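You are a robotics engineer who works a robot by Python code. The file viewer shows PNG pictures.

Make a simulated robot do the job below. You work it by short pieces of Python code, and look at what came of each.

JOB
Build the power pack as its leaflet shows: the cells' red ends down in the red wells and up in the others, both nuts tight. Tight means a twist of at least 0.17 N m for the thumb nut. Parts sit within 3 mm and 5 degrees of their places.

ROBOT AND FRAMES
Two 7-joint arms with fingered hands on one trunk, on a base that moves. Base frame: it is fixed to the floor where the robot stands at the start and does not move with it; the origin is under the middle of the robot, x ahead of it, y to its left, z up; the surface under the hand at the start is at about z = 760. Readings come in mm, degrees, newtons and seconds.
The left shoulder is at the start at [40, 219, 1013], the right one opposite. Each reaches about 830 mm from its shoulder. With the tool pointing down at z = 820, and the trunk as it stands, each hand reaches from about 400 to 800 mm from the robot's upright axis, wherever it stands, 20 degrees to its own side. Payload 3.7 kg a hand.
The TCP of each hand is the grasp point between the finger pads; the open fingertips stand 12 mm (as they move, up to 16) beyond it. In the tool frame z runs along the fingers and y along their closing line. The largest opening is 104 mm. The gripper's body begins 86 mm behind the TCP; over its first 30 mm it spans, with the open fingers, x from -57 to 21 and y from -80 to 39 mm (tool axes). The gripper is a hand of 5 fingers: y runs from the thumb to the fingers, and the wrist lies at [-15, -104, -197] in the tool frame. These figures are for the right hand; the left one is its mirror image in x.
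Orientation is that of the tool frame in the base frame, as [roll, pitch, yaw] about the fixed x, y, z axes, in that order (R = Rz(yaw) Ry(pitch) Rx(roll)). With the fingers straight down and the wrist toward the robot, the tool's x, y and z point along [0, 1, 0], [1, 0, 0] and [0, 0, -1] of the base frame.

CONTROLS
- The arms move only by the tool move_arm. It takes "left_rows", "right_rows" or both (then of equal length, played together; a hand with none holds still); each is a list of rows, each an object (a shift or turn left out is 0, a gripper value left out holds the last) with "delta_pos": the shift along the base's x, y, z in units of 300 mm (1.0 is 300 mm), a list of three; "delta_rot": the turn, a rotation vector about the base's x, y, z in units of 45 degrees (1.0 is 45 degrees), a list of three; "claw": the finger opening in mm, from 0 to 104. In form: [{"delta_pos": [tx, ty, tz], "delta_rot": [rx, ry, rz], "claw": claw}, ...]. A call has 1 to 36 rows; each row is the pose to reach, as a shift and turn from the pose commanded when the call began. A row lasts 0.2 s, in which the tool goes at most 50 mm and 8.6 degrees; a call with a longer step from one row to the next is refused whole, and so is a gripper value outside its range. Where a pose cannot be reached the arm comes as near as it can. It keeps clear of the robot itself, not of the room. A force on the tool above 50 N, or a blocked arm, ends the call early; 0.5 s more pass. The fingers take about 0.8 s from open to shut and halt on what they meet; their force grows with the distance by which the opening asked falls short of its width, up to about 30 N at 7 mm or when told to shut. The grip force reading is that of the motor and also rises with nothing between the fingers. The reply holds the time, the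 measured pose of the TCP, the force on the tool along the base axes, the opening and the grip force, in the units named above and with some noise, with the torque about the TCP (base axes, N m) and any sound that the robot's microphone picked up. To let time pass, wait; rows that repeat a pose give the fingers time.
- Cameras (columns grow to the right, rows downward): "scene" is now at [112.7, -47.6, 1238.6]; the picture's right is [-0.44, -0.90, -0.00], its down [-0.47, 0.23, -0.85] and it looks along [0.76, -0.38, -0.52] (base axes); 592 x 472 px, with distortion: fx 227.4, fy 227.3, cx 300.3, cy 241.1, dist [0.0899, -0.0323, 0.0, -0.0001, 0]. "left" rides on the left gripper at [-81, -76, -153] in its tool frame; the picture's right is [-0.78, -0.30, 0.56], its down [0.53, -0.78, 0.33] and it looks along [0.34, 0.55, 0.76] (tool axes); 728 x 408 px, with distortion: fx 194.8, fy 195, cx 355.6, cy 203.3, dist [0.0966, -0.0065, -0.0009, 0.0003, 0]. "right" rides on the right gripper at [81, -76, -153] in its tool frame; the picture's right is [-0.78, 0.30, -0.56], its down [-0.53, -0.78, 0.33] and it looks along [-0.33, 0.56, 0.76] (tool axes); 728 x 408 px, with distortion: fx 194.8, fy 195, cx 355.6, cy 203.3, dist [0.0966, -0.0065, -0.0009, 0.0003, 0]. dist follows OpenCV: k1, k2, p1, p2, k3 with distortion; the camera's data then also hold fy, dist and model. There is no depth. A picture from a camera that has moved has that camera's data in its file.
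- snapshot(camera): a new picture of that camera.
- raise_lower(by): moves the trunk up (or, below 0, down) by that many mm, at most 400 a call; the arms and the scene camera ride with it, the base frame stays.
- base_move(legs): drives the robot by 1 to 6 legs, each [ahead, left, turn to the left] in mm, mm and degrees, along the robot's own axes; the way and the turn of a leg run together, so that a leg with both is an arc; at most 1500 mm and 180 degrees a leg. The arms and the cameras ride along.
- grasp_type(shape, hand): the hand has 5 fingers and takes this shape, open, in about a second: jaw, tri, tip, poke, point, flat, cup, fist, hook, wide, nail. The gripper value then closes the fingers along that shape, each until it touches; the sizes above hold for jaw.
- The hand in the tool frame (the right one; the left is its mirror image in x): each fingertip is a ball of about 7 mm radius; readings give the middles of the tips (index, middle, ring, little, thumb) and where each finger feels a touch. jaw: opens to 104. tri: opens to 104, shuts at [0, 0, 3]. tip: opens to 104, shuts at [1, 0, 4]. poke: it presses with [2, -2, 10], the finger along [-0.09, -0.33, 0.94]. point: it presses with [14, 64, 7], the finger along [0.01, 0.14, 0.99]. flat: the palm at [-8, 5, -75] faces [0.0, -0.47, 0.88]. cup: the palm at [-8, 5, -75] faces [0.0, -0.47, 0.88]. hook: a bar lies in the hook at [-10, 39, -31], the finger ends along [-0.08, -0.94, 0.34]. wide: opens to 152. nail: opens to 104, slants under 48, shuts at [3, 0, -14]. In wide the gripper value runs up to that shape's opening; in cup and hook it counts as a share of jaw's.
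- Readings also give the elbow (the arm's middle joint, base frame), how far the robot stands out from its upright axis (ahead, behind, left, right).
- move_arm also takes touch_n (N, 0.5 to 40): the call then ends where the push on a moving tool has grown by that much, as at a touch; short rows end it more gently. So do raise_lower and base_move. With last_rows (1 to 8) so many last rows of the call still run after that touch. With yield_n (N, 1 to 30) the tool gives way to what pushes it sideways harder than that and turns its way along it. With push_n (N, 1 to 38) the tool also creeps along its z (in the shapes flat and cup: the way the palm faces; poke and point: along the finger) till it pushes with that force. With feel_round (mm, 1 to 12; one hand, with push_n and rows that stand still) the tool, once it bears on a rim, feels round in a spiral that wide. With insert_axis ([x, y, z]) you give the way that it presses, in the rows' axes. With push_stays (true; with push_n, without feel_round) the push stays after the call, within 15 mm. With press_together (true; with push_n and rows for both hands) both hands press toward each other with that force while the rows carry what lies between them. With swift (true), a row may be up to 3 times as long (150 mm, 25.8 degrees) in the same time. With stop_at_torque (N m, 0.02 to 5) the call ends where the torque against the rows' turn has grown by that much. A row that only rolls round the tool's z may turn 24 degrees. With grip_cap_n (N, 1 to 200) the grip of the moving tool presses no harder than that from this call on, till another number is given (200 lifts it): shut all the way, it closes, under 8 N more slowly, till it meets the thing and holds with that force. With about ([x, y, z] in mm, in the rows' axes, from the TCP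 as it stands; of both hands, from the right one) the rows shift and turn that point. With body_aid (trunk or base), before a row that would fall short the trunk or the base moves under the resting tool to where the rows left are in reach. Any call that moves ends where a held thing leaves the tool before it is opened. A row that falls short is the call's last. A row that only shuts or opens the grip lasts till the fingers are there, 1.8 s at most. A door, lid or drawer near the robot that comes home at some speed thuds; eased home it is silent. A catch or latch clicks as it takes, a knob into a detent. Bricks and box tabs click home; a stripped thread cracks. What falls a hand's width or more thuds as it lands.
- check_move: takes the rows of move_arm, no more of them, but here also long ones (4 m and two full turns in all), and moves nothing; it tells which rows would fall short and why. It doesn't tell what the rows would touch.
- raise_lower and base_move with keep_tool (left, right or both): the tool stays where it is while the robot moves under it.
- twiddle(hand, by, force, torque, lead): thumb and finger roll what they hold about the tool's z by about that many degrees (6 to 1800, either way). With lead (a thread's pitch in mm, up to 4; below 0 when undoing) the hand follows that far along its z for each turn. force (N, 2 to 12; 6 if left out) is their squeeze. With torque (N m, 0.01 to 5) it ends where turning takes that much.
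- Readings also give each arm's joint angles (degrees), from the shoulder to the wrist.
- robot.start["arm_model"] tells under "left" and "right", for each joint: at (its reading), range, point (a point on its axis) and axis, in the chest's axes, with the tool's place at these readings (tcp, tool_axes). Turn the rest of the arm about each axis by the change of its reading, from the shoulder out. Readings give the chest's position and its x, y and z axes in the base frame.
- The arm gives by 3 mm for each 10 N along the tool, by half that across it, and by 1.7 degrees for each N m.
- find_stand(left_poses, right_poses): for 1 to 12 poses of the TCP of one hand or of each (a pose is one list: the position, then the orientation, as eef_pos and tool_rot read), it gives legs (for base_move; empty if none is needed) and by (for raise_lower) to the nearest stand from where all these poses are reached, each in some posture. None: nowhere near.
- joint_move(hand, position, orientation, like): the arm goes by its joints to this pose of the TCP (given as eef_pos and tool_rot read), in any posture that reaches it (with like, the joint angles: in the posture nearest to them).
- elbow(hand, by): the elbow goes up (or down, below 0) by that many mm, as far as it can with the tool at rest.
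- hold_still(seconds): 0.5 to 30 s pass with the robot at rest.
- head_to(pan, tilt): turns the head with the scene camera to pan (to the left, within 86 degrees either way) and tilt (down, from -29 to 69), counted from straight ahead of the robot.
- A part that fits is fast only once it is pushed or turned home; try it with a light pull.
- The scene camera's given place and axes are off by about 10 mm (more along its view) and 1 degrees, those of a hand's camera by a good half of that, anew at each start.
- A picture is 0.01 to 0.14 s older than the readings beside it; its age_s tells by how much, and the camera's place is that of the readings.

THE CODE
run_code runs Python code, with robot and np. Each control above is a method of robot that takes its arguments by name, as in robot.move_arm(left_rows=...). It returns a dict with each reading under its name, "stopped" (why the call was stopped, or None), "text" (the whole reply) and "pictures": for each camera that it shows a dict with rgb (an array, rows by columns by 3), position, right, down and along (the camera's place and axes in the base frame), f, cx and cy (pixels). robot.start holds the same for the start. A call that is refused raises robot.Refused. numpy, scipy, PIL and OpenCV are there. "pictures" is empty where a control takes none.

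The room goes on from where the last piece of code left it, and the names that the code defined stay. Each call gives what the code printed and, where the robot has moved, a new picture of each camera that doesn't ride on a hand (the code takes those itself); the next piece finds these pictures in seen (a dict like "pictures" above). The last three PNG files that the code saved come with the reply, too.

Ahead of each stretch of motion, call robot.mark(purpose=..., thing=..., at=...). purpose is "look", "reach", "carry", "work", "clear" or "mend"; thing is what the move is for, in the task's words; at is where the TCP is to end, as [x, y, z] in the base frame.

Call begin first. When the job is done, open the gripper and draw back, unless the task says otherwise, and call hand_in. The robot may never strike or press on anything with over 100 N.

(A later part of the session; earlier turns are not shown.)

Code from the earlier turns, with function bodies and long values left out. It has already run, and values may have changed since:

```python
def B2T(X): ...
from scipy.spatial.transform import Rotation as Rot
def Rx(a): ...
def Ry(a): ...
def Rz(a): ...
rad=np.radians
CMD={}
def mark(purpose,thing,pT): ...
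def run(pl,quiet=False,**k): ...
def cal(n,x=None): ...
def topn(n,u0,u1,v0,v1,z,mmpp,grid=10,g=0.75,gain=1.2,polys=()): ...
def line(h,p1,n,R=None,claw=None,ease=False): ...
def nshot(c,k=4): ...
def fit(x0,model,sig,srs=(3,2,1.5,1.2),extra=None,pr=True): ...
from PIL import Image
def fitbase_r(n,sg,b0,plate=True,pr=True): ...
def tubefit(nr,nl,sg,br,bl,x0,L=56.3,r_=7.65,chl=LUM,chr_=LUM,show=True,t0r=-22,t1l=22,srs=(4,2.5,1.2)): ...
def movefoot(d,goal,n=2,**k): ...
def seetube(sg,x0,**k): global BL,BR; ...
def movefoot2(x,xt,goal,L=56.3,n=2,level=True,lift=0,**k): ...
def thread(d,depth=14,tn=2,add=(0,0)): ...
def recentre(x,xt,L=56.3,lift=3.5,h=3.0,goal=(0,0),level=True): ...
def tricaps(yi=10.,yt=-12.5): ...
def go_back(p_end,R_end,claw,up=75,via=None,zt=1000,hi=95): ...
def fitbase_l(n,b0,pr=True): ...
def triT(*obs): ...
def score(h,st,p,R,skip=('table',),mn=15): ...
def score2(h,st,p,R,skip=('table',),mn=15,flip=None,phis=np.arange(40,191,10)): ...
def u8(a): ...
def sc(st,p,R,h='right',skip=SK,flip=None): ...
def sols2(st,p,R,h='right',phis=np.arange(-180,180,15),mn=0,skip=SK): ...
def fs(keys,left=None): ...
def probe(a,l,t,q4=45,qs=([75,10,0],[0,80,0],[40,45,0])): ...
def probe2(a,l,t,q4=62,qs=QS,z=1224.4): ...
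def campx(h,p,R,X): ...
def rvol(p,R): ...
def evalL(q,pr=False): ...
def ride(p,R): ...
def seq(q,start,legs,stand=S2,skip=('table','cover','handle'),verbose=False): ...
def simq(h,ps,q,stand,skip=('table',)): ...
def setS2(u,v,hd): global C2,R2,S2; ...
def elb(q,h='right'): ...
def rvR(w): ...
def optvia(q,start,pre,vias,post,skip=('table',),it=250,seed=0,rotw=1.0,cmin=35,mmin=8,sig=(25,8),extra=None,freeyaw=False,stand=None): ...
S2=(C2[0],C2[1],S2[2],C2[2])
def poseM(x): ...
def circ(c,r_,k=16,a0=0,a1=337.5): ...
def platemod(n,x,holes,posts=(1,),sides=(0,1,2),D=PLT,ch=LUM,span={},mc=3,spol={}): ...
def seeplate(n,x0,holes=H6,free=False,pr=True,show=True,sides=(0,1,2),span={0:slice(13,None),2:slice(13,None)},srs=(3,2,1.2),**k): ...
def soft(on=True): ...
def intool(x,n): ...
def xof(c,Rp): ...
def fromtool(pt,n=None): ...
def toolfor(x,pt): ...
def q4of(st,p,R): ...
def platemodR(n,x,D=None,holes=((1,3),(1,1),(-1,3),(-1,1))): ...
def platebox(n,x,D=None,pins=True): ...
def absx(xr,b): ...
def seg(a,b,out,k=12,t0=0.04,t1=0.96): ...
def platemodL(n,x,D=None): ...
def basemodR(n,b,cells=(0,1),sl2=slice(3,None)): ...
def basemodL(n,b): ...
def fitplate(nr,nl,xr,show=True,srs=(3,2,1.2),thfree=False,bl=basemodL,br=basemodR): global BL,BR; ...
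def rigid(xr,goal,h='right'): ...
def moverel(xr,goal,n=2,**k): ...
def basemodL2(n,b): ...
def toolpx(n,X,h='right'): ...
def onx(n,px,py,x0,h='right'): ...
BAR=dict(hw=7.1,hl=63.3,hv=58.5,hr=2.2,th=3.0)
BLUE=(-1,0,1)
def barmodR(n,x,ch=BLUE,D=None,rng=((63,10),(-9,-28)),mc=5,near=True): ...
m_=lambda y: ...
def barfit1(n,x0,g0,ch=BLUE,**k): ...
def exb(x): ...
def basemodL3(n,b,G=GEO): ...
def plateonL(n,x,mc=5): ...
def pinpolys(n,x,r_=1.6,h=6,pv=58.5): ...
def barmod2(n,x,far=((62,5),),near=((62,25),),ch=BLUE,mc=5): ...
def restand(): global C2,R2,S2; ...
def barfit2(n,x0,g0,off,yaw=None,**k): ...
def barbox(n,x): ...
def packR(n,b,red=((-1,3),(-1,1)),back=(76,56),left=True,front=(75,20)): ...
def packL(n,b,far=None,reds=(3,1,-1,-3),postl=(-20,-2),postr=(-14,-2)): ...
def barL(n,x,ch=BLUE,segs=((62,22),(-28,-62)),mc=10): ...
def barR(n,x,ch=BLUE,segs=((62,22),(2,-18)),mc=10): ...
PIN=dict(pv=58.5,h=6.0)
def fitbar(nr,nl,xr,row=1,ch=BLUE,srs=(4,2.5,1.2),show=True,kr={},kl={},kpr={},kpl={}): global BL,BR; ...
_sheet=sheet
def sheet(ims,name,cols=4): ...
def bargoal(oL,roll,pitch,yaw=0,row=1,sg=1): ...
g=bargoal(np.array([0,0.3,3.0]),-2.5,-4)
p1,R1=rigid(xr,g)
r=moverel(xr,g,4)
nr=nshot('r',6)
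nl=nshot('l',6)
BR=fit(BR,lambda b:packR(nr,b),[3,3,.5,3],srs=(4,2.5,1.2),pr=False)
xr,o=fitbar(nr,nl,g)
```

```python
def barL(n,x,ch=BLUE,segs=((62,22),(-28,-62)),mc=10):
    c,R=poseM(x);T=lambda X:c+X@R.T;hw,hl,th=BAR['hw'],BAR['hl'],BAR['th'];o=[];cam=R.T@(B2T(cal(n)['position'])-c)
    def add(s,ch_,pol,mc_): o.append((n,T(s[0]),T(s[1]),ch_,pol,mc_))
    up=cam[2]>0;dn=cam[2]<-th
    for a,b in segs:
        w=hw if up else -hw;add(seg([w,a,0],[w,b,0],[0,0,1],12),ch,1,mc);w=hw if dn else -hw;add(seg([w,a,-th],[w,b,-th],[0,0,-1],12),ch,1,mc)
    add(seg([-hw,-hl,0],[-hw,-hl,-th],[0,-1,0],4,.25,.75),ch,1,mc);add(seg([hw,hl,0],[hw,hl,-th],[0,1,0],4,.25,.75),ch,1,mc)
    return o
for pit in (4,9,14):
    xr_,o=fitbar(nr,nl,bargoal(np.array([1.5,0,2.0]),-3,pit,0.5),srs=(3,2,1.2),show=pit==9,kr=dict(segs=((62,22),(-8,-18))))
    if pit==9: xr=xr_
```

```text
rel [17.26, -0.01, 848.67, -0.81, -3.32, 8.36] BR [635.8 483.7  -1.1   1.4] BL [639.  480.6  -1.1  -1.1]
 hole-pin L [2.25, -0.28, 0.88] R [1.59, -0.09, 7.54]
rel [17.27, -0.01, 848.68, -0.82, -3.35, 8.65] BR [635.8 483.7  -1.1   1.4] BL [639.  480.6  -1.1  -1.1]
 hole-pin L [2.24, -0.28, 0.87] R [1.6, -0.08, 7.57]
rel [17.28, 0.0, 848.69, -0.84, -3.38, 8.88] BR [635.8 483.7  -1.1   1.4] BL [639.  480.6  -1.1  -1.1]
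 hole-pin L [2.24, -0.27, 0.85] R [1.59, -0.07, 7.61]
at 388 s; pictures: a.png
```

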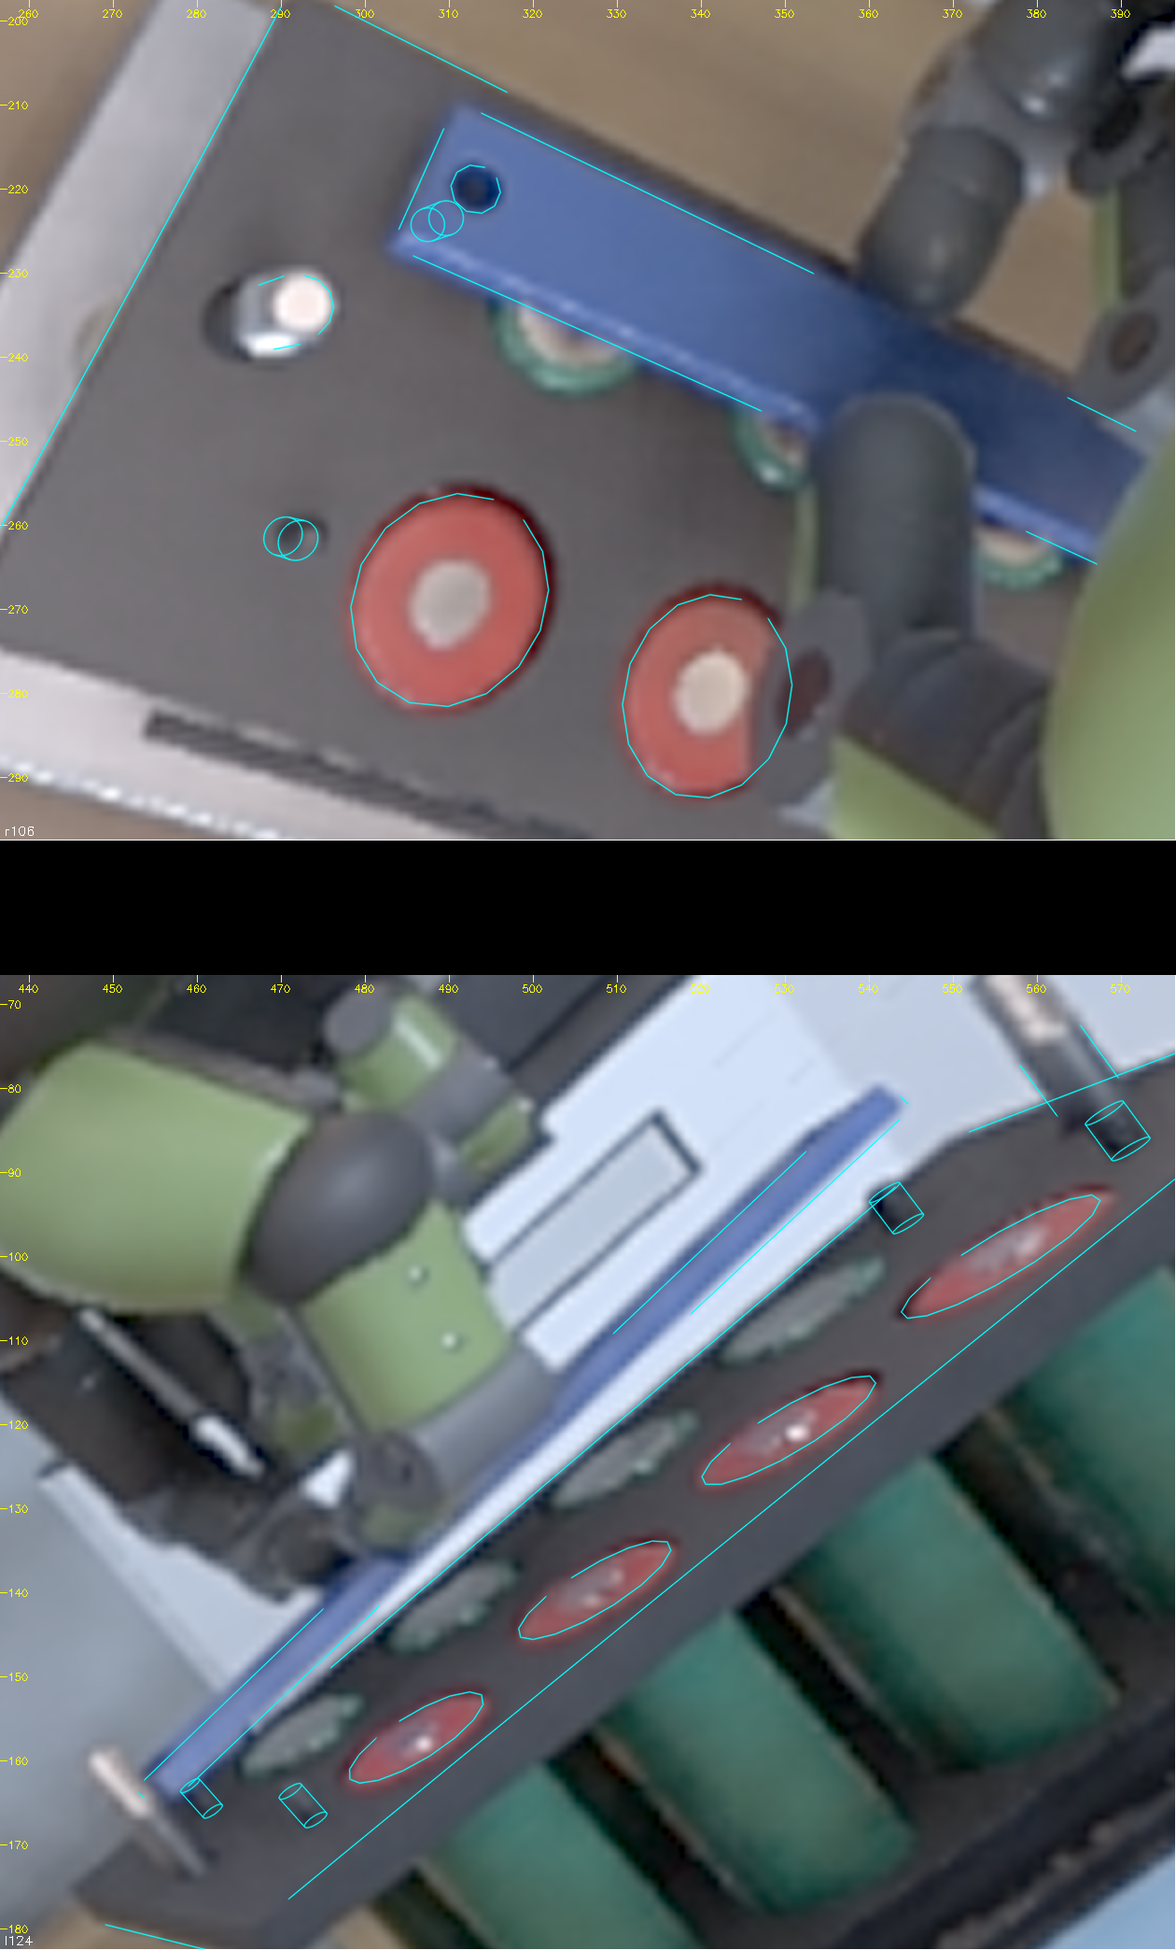

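```python
PIN['pv']=57.6;BAR['hv']=57.6;BAR['hl']=62.0
_pp=pinpolys
def pinpolys(n,x): return _pp(n,x,pv=PIN['pv'])
KR=dict(segs=((61,22),(-8,-18)))
xr,o=fitbar(nr,nl,xr,srs=(1.5,1.2),show=False,kr=KR)
g=bargoal(np.array([0,0,2.3]),-2.6,3.5);p1,R1=rigid(xr,g);print(p1-CMD['right'][0],Rot.from_matrix(R1@CMD['right'][1].T).as_rotvec(degrees=True))
p0,Ra=CMD['right']
r=run({'right':[(p0+[0,0,1.5],Ra,None)]+line('right',p1,2,R1)['right'][1:]*2});print(r.get('right_touch'))
nr=nshot('r',6);nl=nshot('l',6);BR=fit(BR,lambda b:packR(nr,b),[3,3,.5,3],srs=(4,2.5,1.2),pr=False);xr,o=fitbar(nr,nl,g,kr=KR,srs=(3,2,1.2))
```

```text
rel [17.06, 0.39, 848.79, -1.11, -3.56, 9.02] BR [635.9 483.7  -1.    1.5] BL [639.  480.6  -1.1  -1.1]
 hole-pin L [2.24, 0.1, 0.81] R [1.13, 0.32, 7.86]
[-1.5 -0.1  0.5] [ 0.8 -5.6  0.8]
t 389.3 chest [ 139.7  143.2 1220.6] hd 39.8 ['right_touch: [[0.4, 6.0, -8.7], -, -, -, [-1.6, -8.3, -8.4]]', "right joints allow a turn about the tool's z of: [20.0, -120.0]"]
  right [650.4 492.2 841.4] err [-0.3 -3.2 -0.9] [ 0.3  0.  -0.1] F [-0.  -0.7 -0.5] w 8.0 g 6.2 | q [68, 2, -83, 50, 38, -82, 99] phi 76 clr 31 pack15
[[0.4, 6.0, -8.7], None, None, None, [-1.6, -8.3, -8.4]]
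rel [12.44, -0.07, 849.16, -3.22, -2.16, -3.23] BR [634.9 483.1  -1.3   1.7] BL [639.4 480.3  -1.2  -1.3]
 hole-pin L [1.06, -0.33, 2.5] R [-5.66, -0.05, 6.84]
at 389 s; pictures: scene, a.png
```

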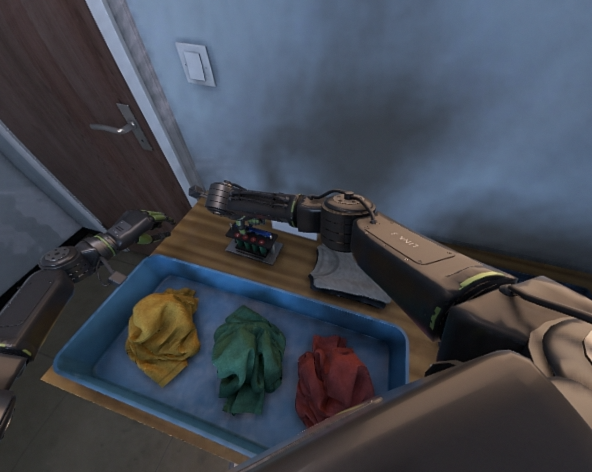

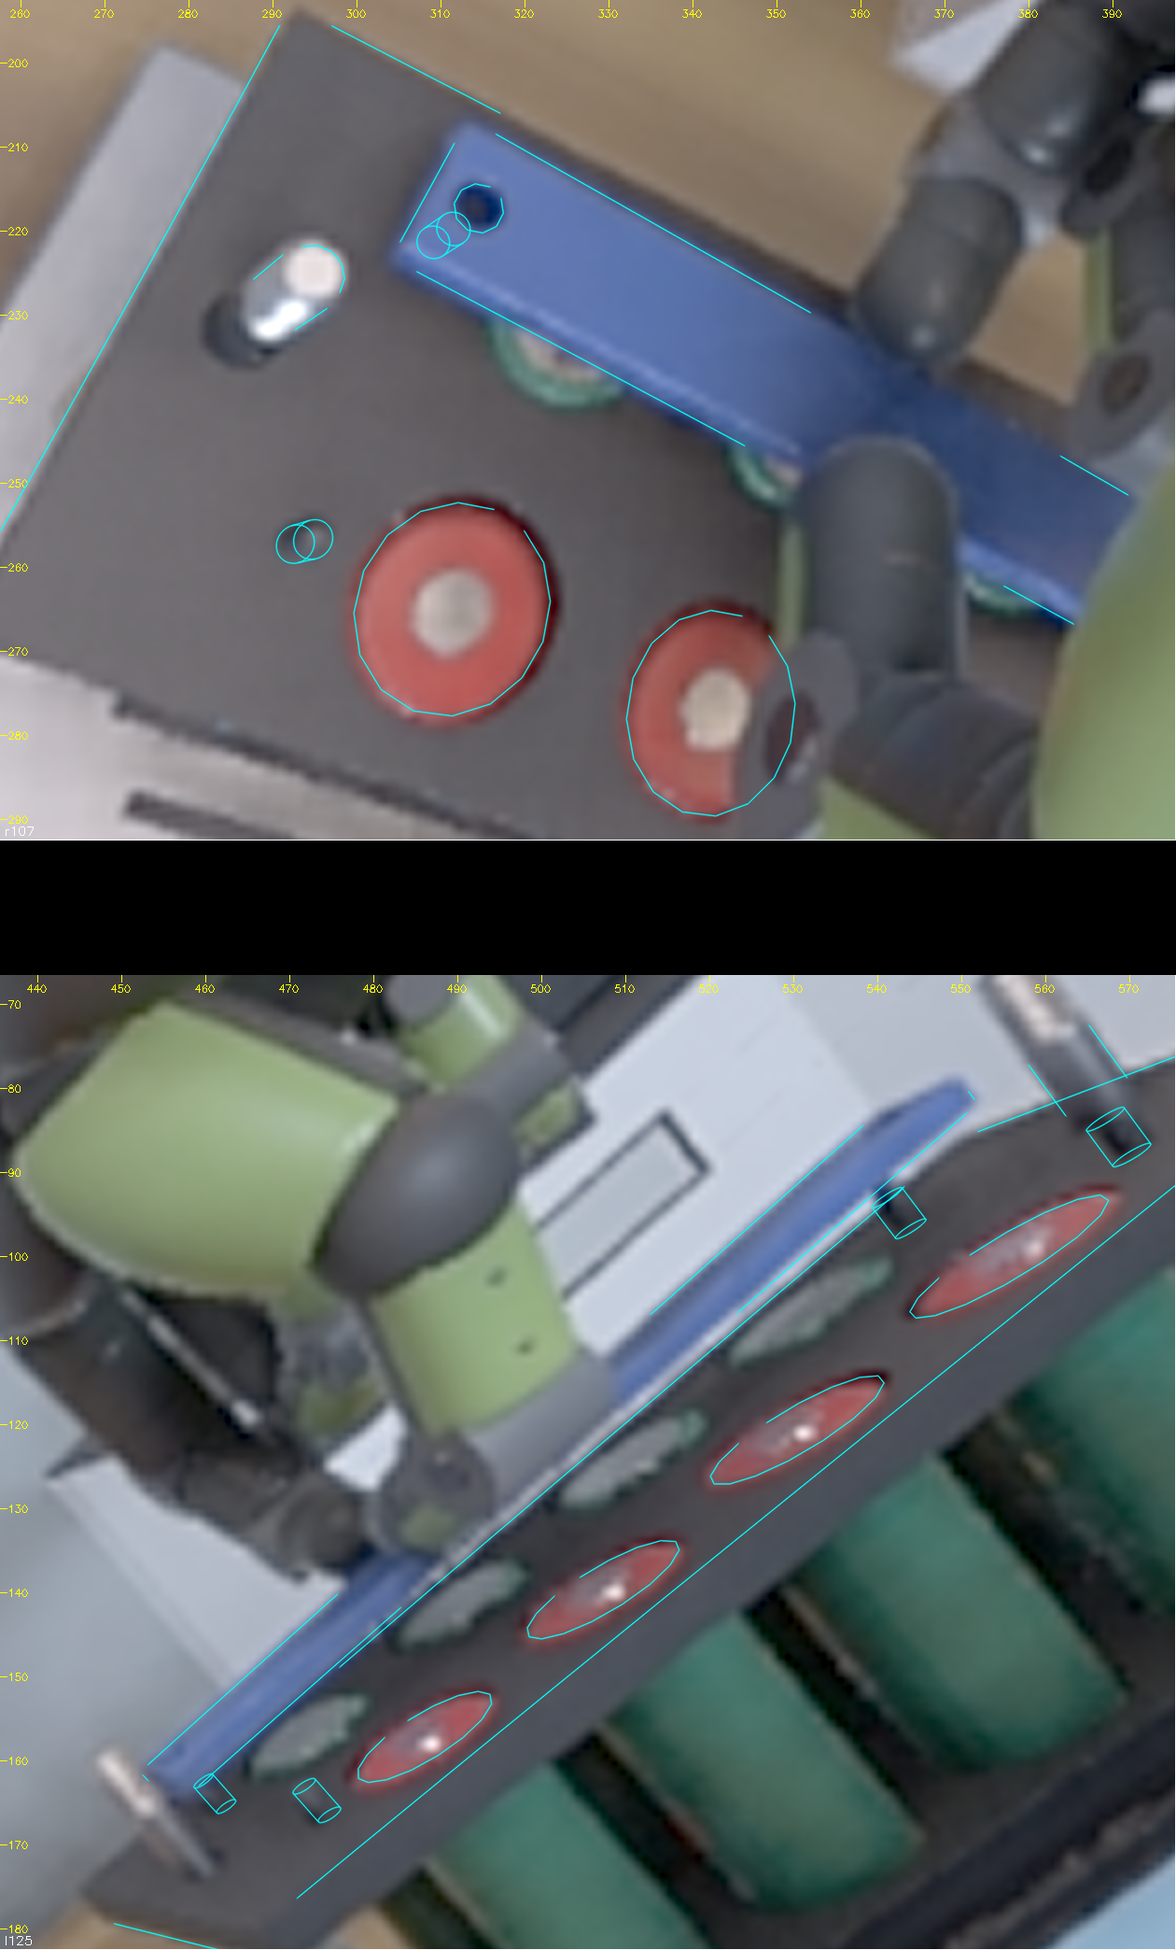

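```python
def aboutpinch(d=(0,0,0),rv_=(0,0,0),loc=(-0.5,-1.2,-8.3)):
    p0,Ra=CMD['right'];dR=rvR(rv_);a=Ra@np.array(loc);return p0+a-dR@a+np.array(d,float),dR@Ra
p1,R1=aboutpinch((0,0.3,0),(-1.5,0,3.0))
r=run(line('right',p1,2,R1));print(r.get('right_touch'))
def seebar(g,row=1,ch=BLUE,srs=(3,2,1.2),**k):
    global nr,nl,BR
    nr=nshot('r',6);nl=nshot('l',6);BR=fit(BR,lambda b:packR(nr,b,**k.get('kpr',{})),[3,3,.5,3],srs=(4,2.5,1.2),pr=False);return fitbar(nr,nl,g,row,ch,srs=srs,**dict(dict(kr=KR),**k))
xr,o=seebar(xr+[0,0,-1,0.5,-1,0],srs=(5,3,1.2))
```

```text
t 390.0 chest [ 139.8  143.3 1220.6] hd 39.8 ['right_touch: [[-0.7, 6.6, -8.6], -, -, -, [-1.9, -7.9, -7.6]]', "right joints allow a turn about the tool's z of: [20.0, -110.0]"]
  right [651.8 491.9 841.1] err [ 1.1 -3.7 -1.2] [ 0.2  0.  -0.1] F [0.6 0.5 0.1] w 8.0 g 5.9 | q [68, 2, -84, 49, 38, -81, 95] phi 76 clr 30 pack15
[[-0.7, 6.6, -8.6], None, None, None, [-1.9, -7.9, -7.6]]
rel [14.53, 0.27, 847.27, 0.41, -0.38, -1.91] BR [634.6 482.6  -1.3   1.3] BL [639.4 480.2  -1.2  -1.3]
 hole-pin L [-0.66, 0.25, 2.4] R [0.13, 0.25, 3.16]
at 390 s; pictures: scene, a.png
```

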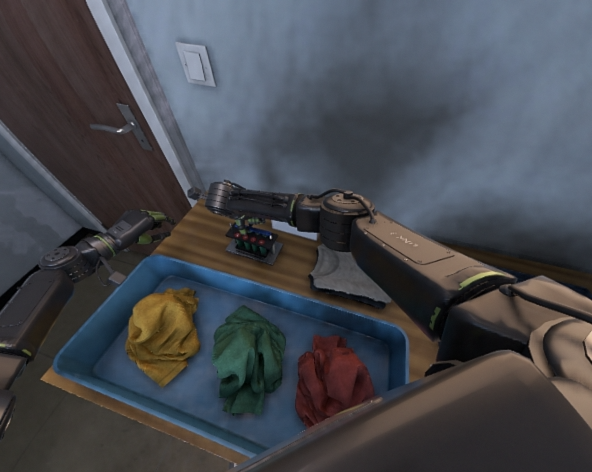

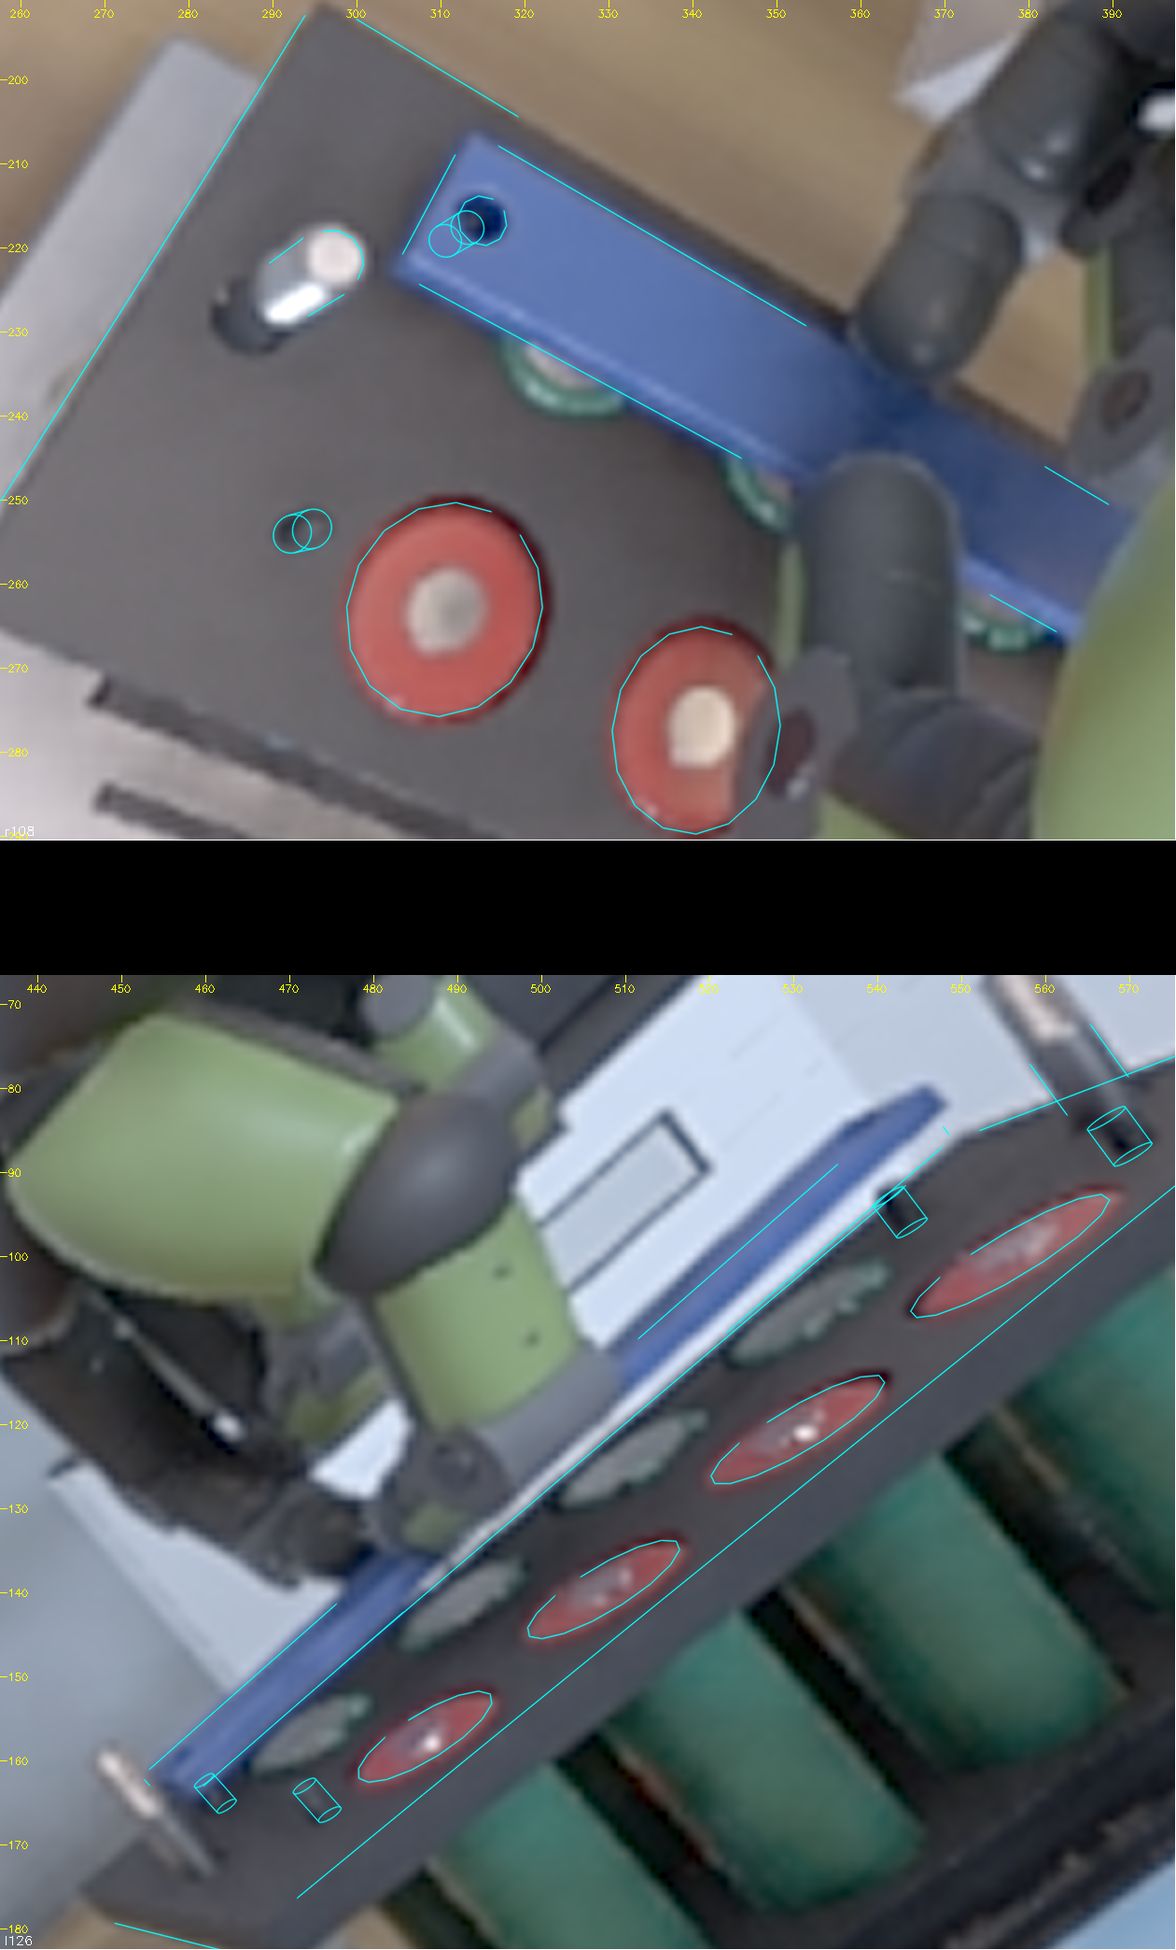

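```python
BLUE2=(-1.063,-0.063,0.937)
xr,o=fitbar(nr,nl,bargoal(np.array([-0.6,0.2,1.5]),-2.6,-2,-1),1,BLUE2,srs=(3,2.5,2,1.5,1.2),kr=KR)
```

```text
rel [13.61, 0.28, 849.23, -0.58, -3.2, -4.4] BR [634.7 482.6  -1.2   1.3] BL [639.4 480.2  -1.2  -1.4]
 hole-pin L [-0.23, 0.02, 1.53] R [-1.9, 0.21, 7.95]
at 390 s; pictures: a.png
```

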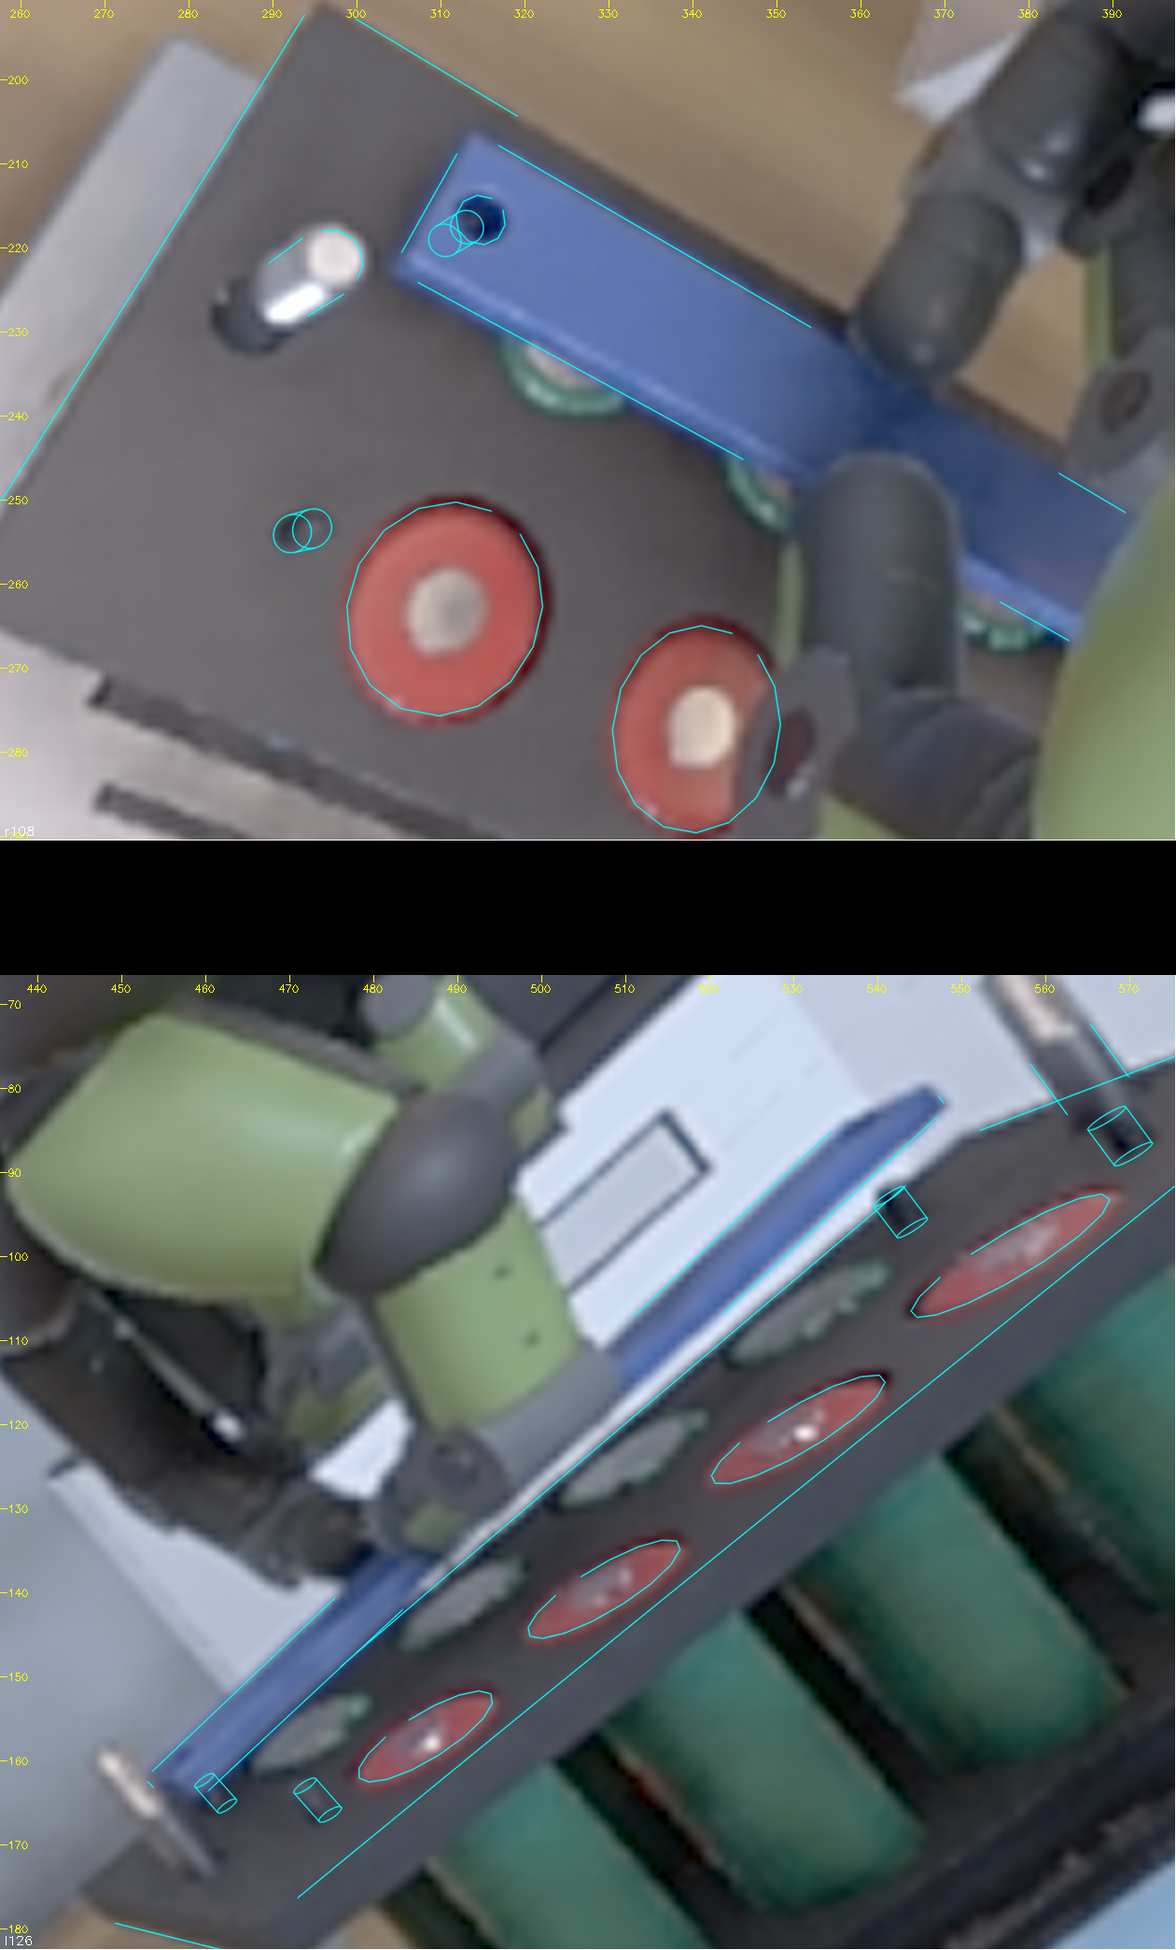

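```python
ps=[rigid(xr,bargoal(np.array([-0.05,0,z]),ro,-4,yw))+(None,) for z,ro,yw in ((-0.5,-3.2,-0.5),(-2.5,-3.2,-0.15),(-4.0,-3.0,0))]
r=run({'right':ps},touch_n=3);print(r.get('right_touch'))
xr,o=seebar(bargoal(np.array([0,0,-3.5]),-3,-4,0),ch=BLUE2,srs=(3,2.5,2,1.5,1.2))
```

```text
t 390.9 chest [ 139.8  143.2 1220.6] hd 39.8 ['right_touch: [[0.1, 6.5, -9.3], -, -, -, [-1.8, -8.5, -8.5]]', "right joints allow a turn about the tool's z of: [20.0, -110.0]"]
  right [651.5 492.5 835.3] err [-0.  -3.  -1.4] [ 0.3  0.  -0.1] F [0.1 0.7 0. ] w 8.0 g 5.8 | q [68, 2, -84, 49, 38, -80, 94] phi 76 clr 25 pack15
[[0.1, 6.5, -9.3], None, None, None, [-1.8, -8.5, -8.5]]
rel [14.42, -0.11, 843.7, 0.07, -3.0, -4.49] BR [635.1 482.7  -0.9   1.4] BL [639.  480.4  -1.1  -1.5]
 hole-pin L [-0.07, -0.34, -3.79] R [-0.41, -0.19, 2.21]
at 391 s; pictures: scene, a.png
```

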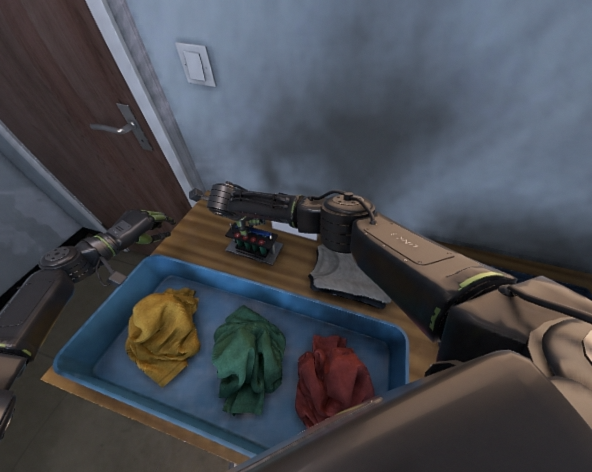

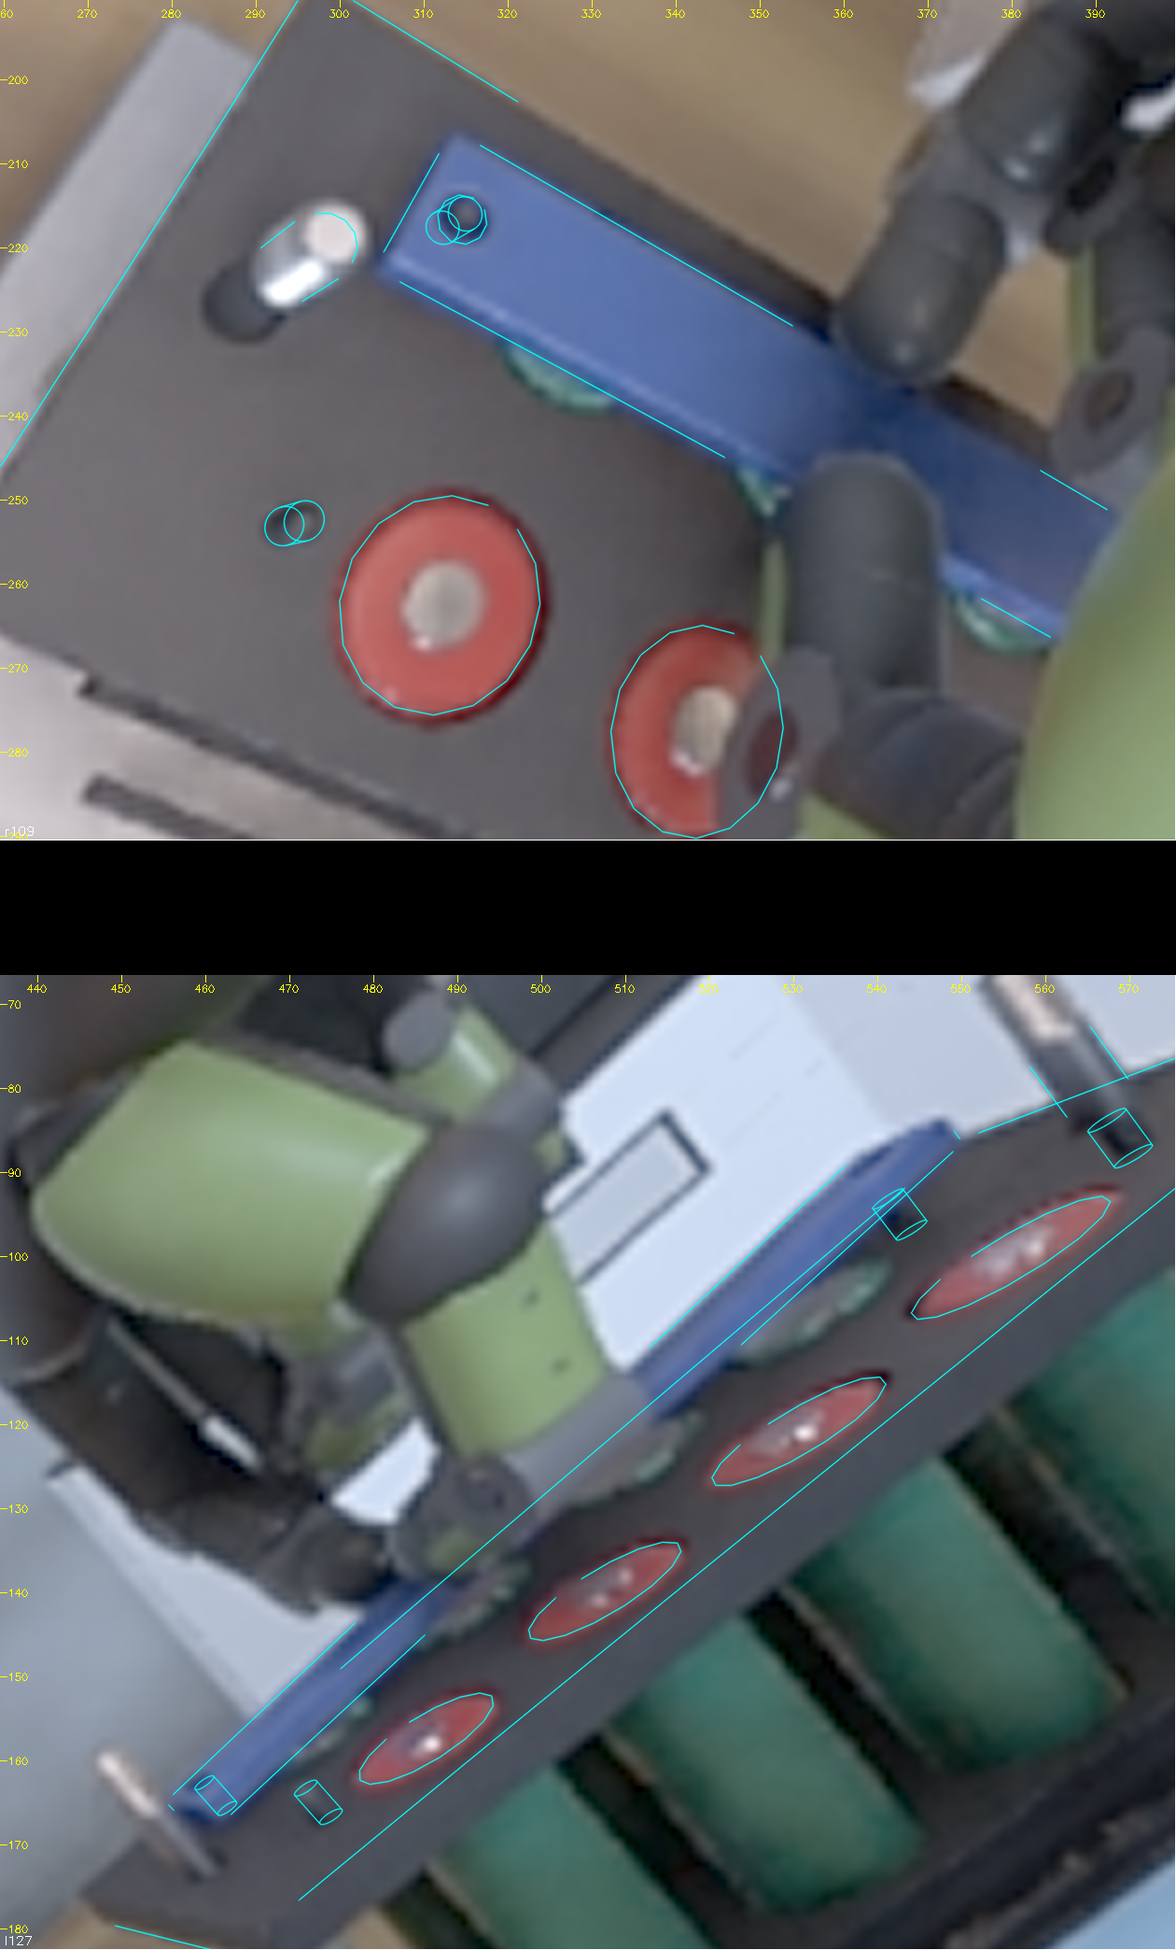

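```python
ps=[rigid(xr,bargoal(np.array([-0.05,-0.1,z]),ro,pi_,yw))+(None,) for z,ro,pi_,yw in ((-4.4,-2.0,-4,0.05),(-5.0,-1.0,-3,0.05),(-5.6,0,-2,0.05))]
r=run({'right':ps},touch_n=3);print(r.get('right_touch'))
xr,o=seebar(bargoal(np.array([0,0,-5.5]),-0.5,-2,0),ch=BLUE2,srs=(3,2.5,2,1.5,1.2))
```

```text
t 391.9 chest [ 139.7  142.9 1220.6] hd 39.8 ['right_touch: [[0.2, 5.8, -7.7], -, -, -, [-2.7, -8.0, -7.1]]', "right joints allow a turn about the tool's z of: [20.0, -110.0]"]
  right [651.9 493.3 833.1] err [ 0.3 -2.5  0.5] [ 0.6 -0.1  0.2] F [-0.5 -0.2  1.7] w 8.1 g 6.5 | q [67, 5, -82, 52, 39, -77, 95] phi 75 clr 22 pack15
[[0.2, 5.8, -7.7], None, None, None, [-2.7, -8.0, -7.1]]
rel [15.17, 0.34, 840.8, 0.35, -0.09, -4.65] BR [636.4 482.4  -0.7  -0.4] BL [638.7 480.5  -0.9  -1.4]
 hole-pin L [0.17, 0.34, -3.79] R [0.85, 0.34, -3.6]
at 392 s; pictures: scene, a.png
```

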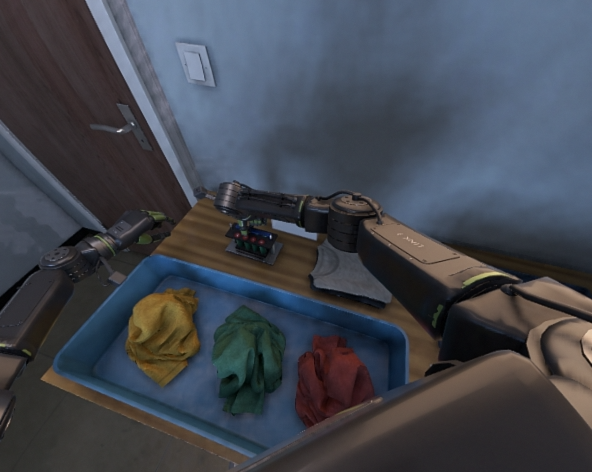

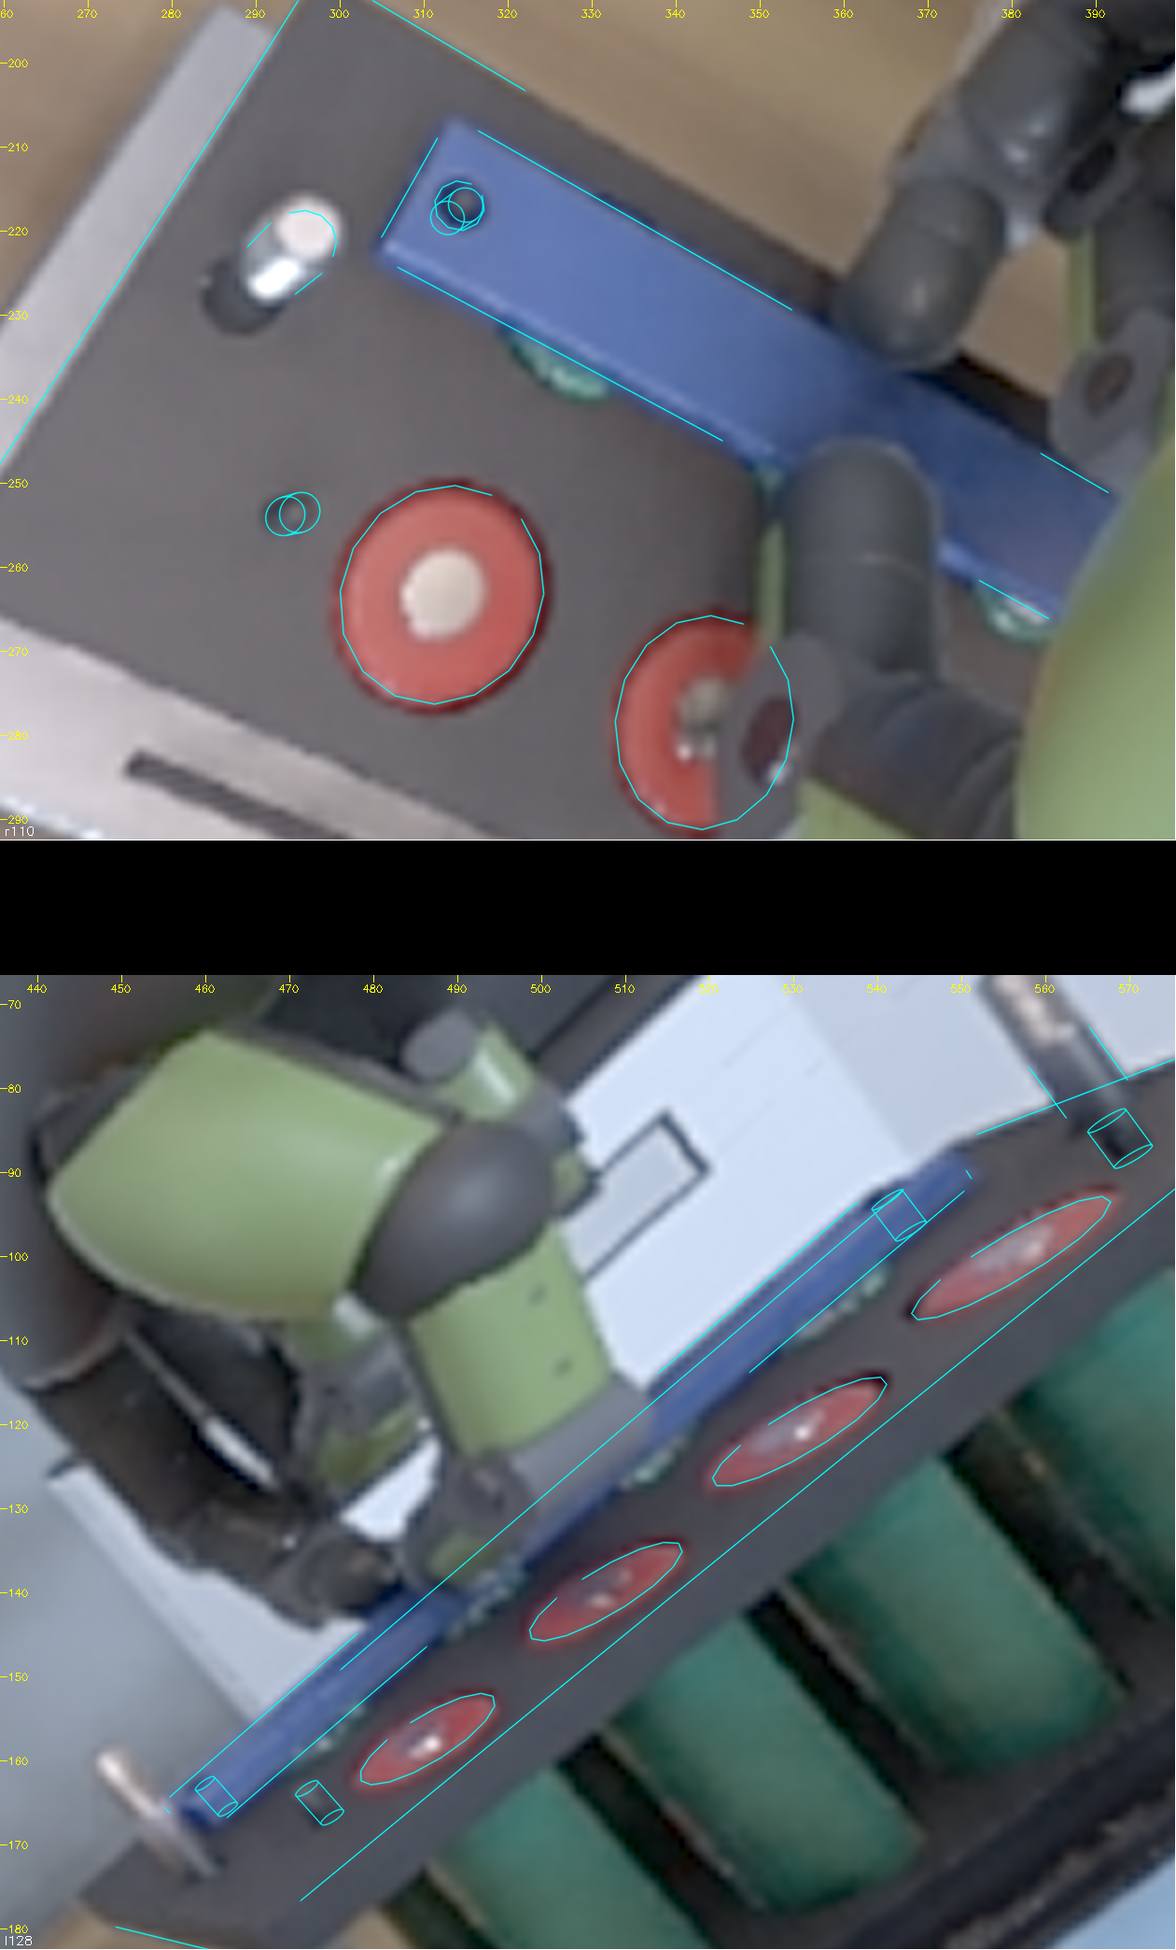

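```python
mark('clear','blue bar',(652,493,880))
p0,Ra=CMD['right']
r=run({'right':[(p0+[0,0,0.8],Ra,24)]});print(r.get('right_touch'))
xr,o=seebar(bargoal(np.array([0,0,-5.5]),0,0,0),ch=BLUE2,srs=(3,2,1.2))
for k in ('r53','r64','r83','r29','r37'): print(k,B2T(cal(k)['position']).round())
sheet([topn(k,570,690,-530,-360,771,0.2,grid=10,g=0.6,gain=1.3) for k in ('r53','r64','r29','r37')],'b.png',2)
```

```text
t 393.2 chest [ 139.8  143.1 1220.6] hd 39.8 ["right joints allow a turn about the tool's z of: [20.0, -110.0]"]
  right [652.6 493.3 832.3] err [ 1.  -2.5 -1.1] [0.4 0.  0. ] F [-0.6  0.5 -0.2] w 23.8 g 0.1 | q [67, 5, -82, 52, 39, -77, 95] phi 75 clr 21 pack15
None
rel [14.41, 0.57, 840.59, -0.0, -0.08, -6.81] BR [635.7 483.1  -0.9   0.5] BL [638.4 480.8  -0.9  -1.2]
 hole-pin L [-0.12, 0.57, -3.97] R [-0.14, 0.57, -3.81]
r53 [ 655. -334.  988.]
r64 [ 654. -382.  989.]
r83 [ 755. -142. 1067.]
r29 [ 617. -294.  948.]
r37 [ 620. -172. 1013.]
at 393 s; pictures: scene, a.png, b.png
```

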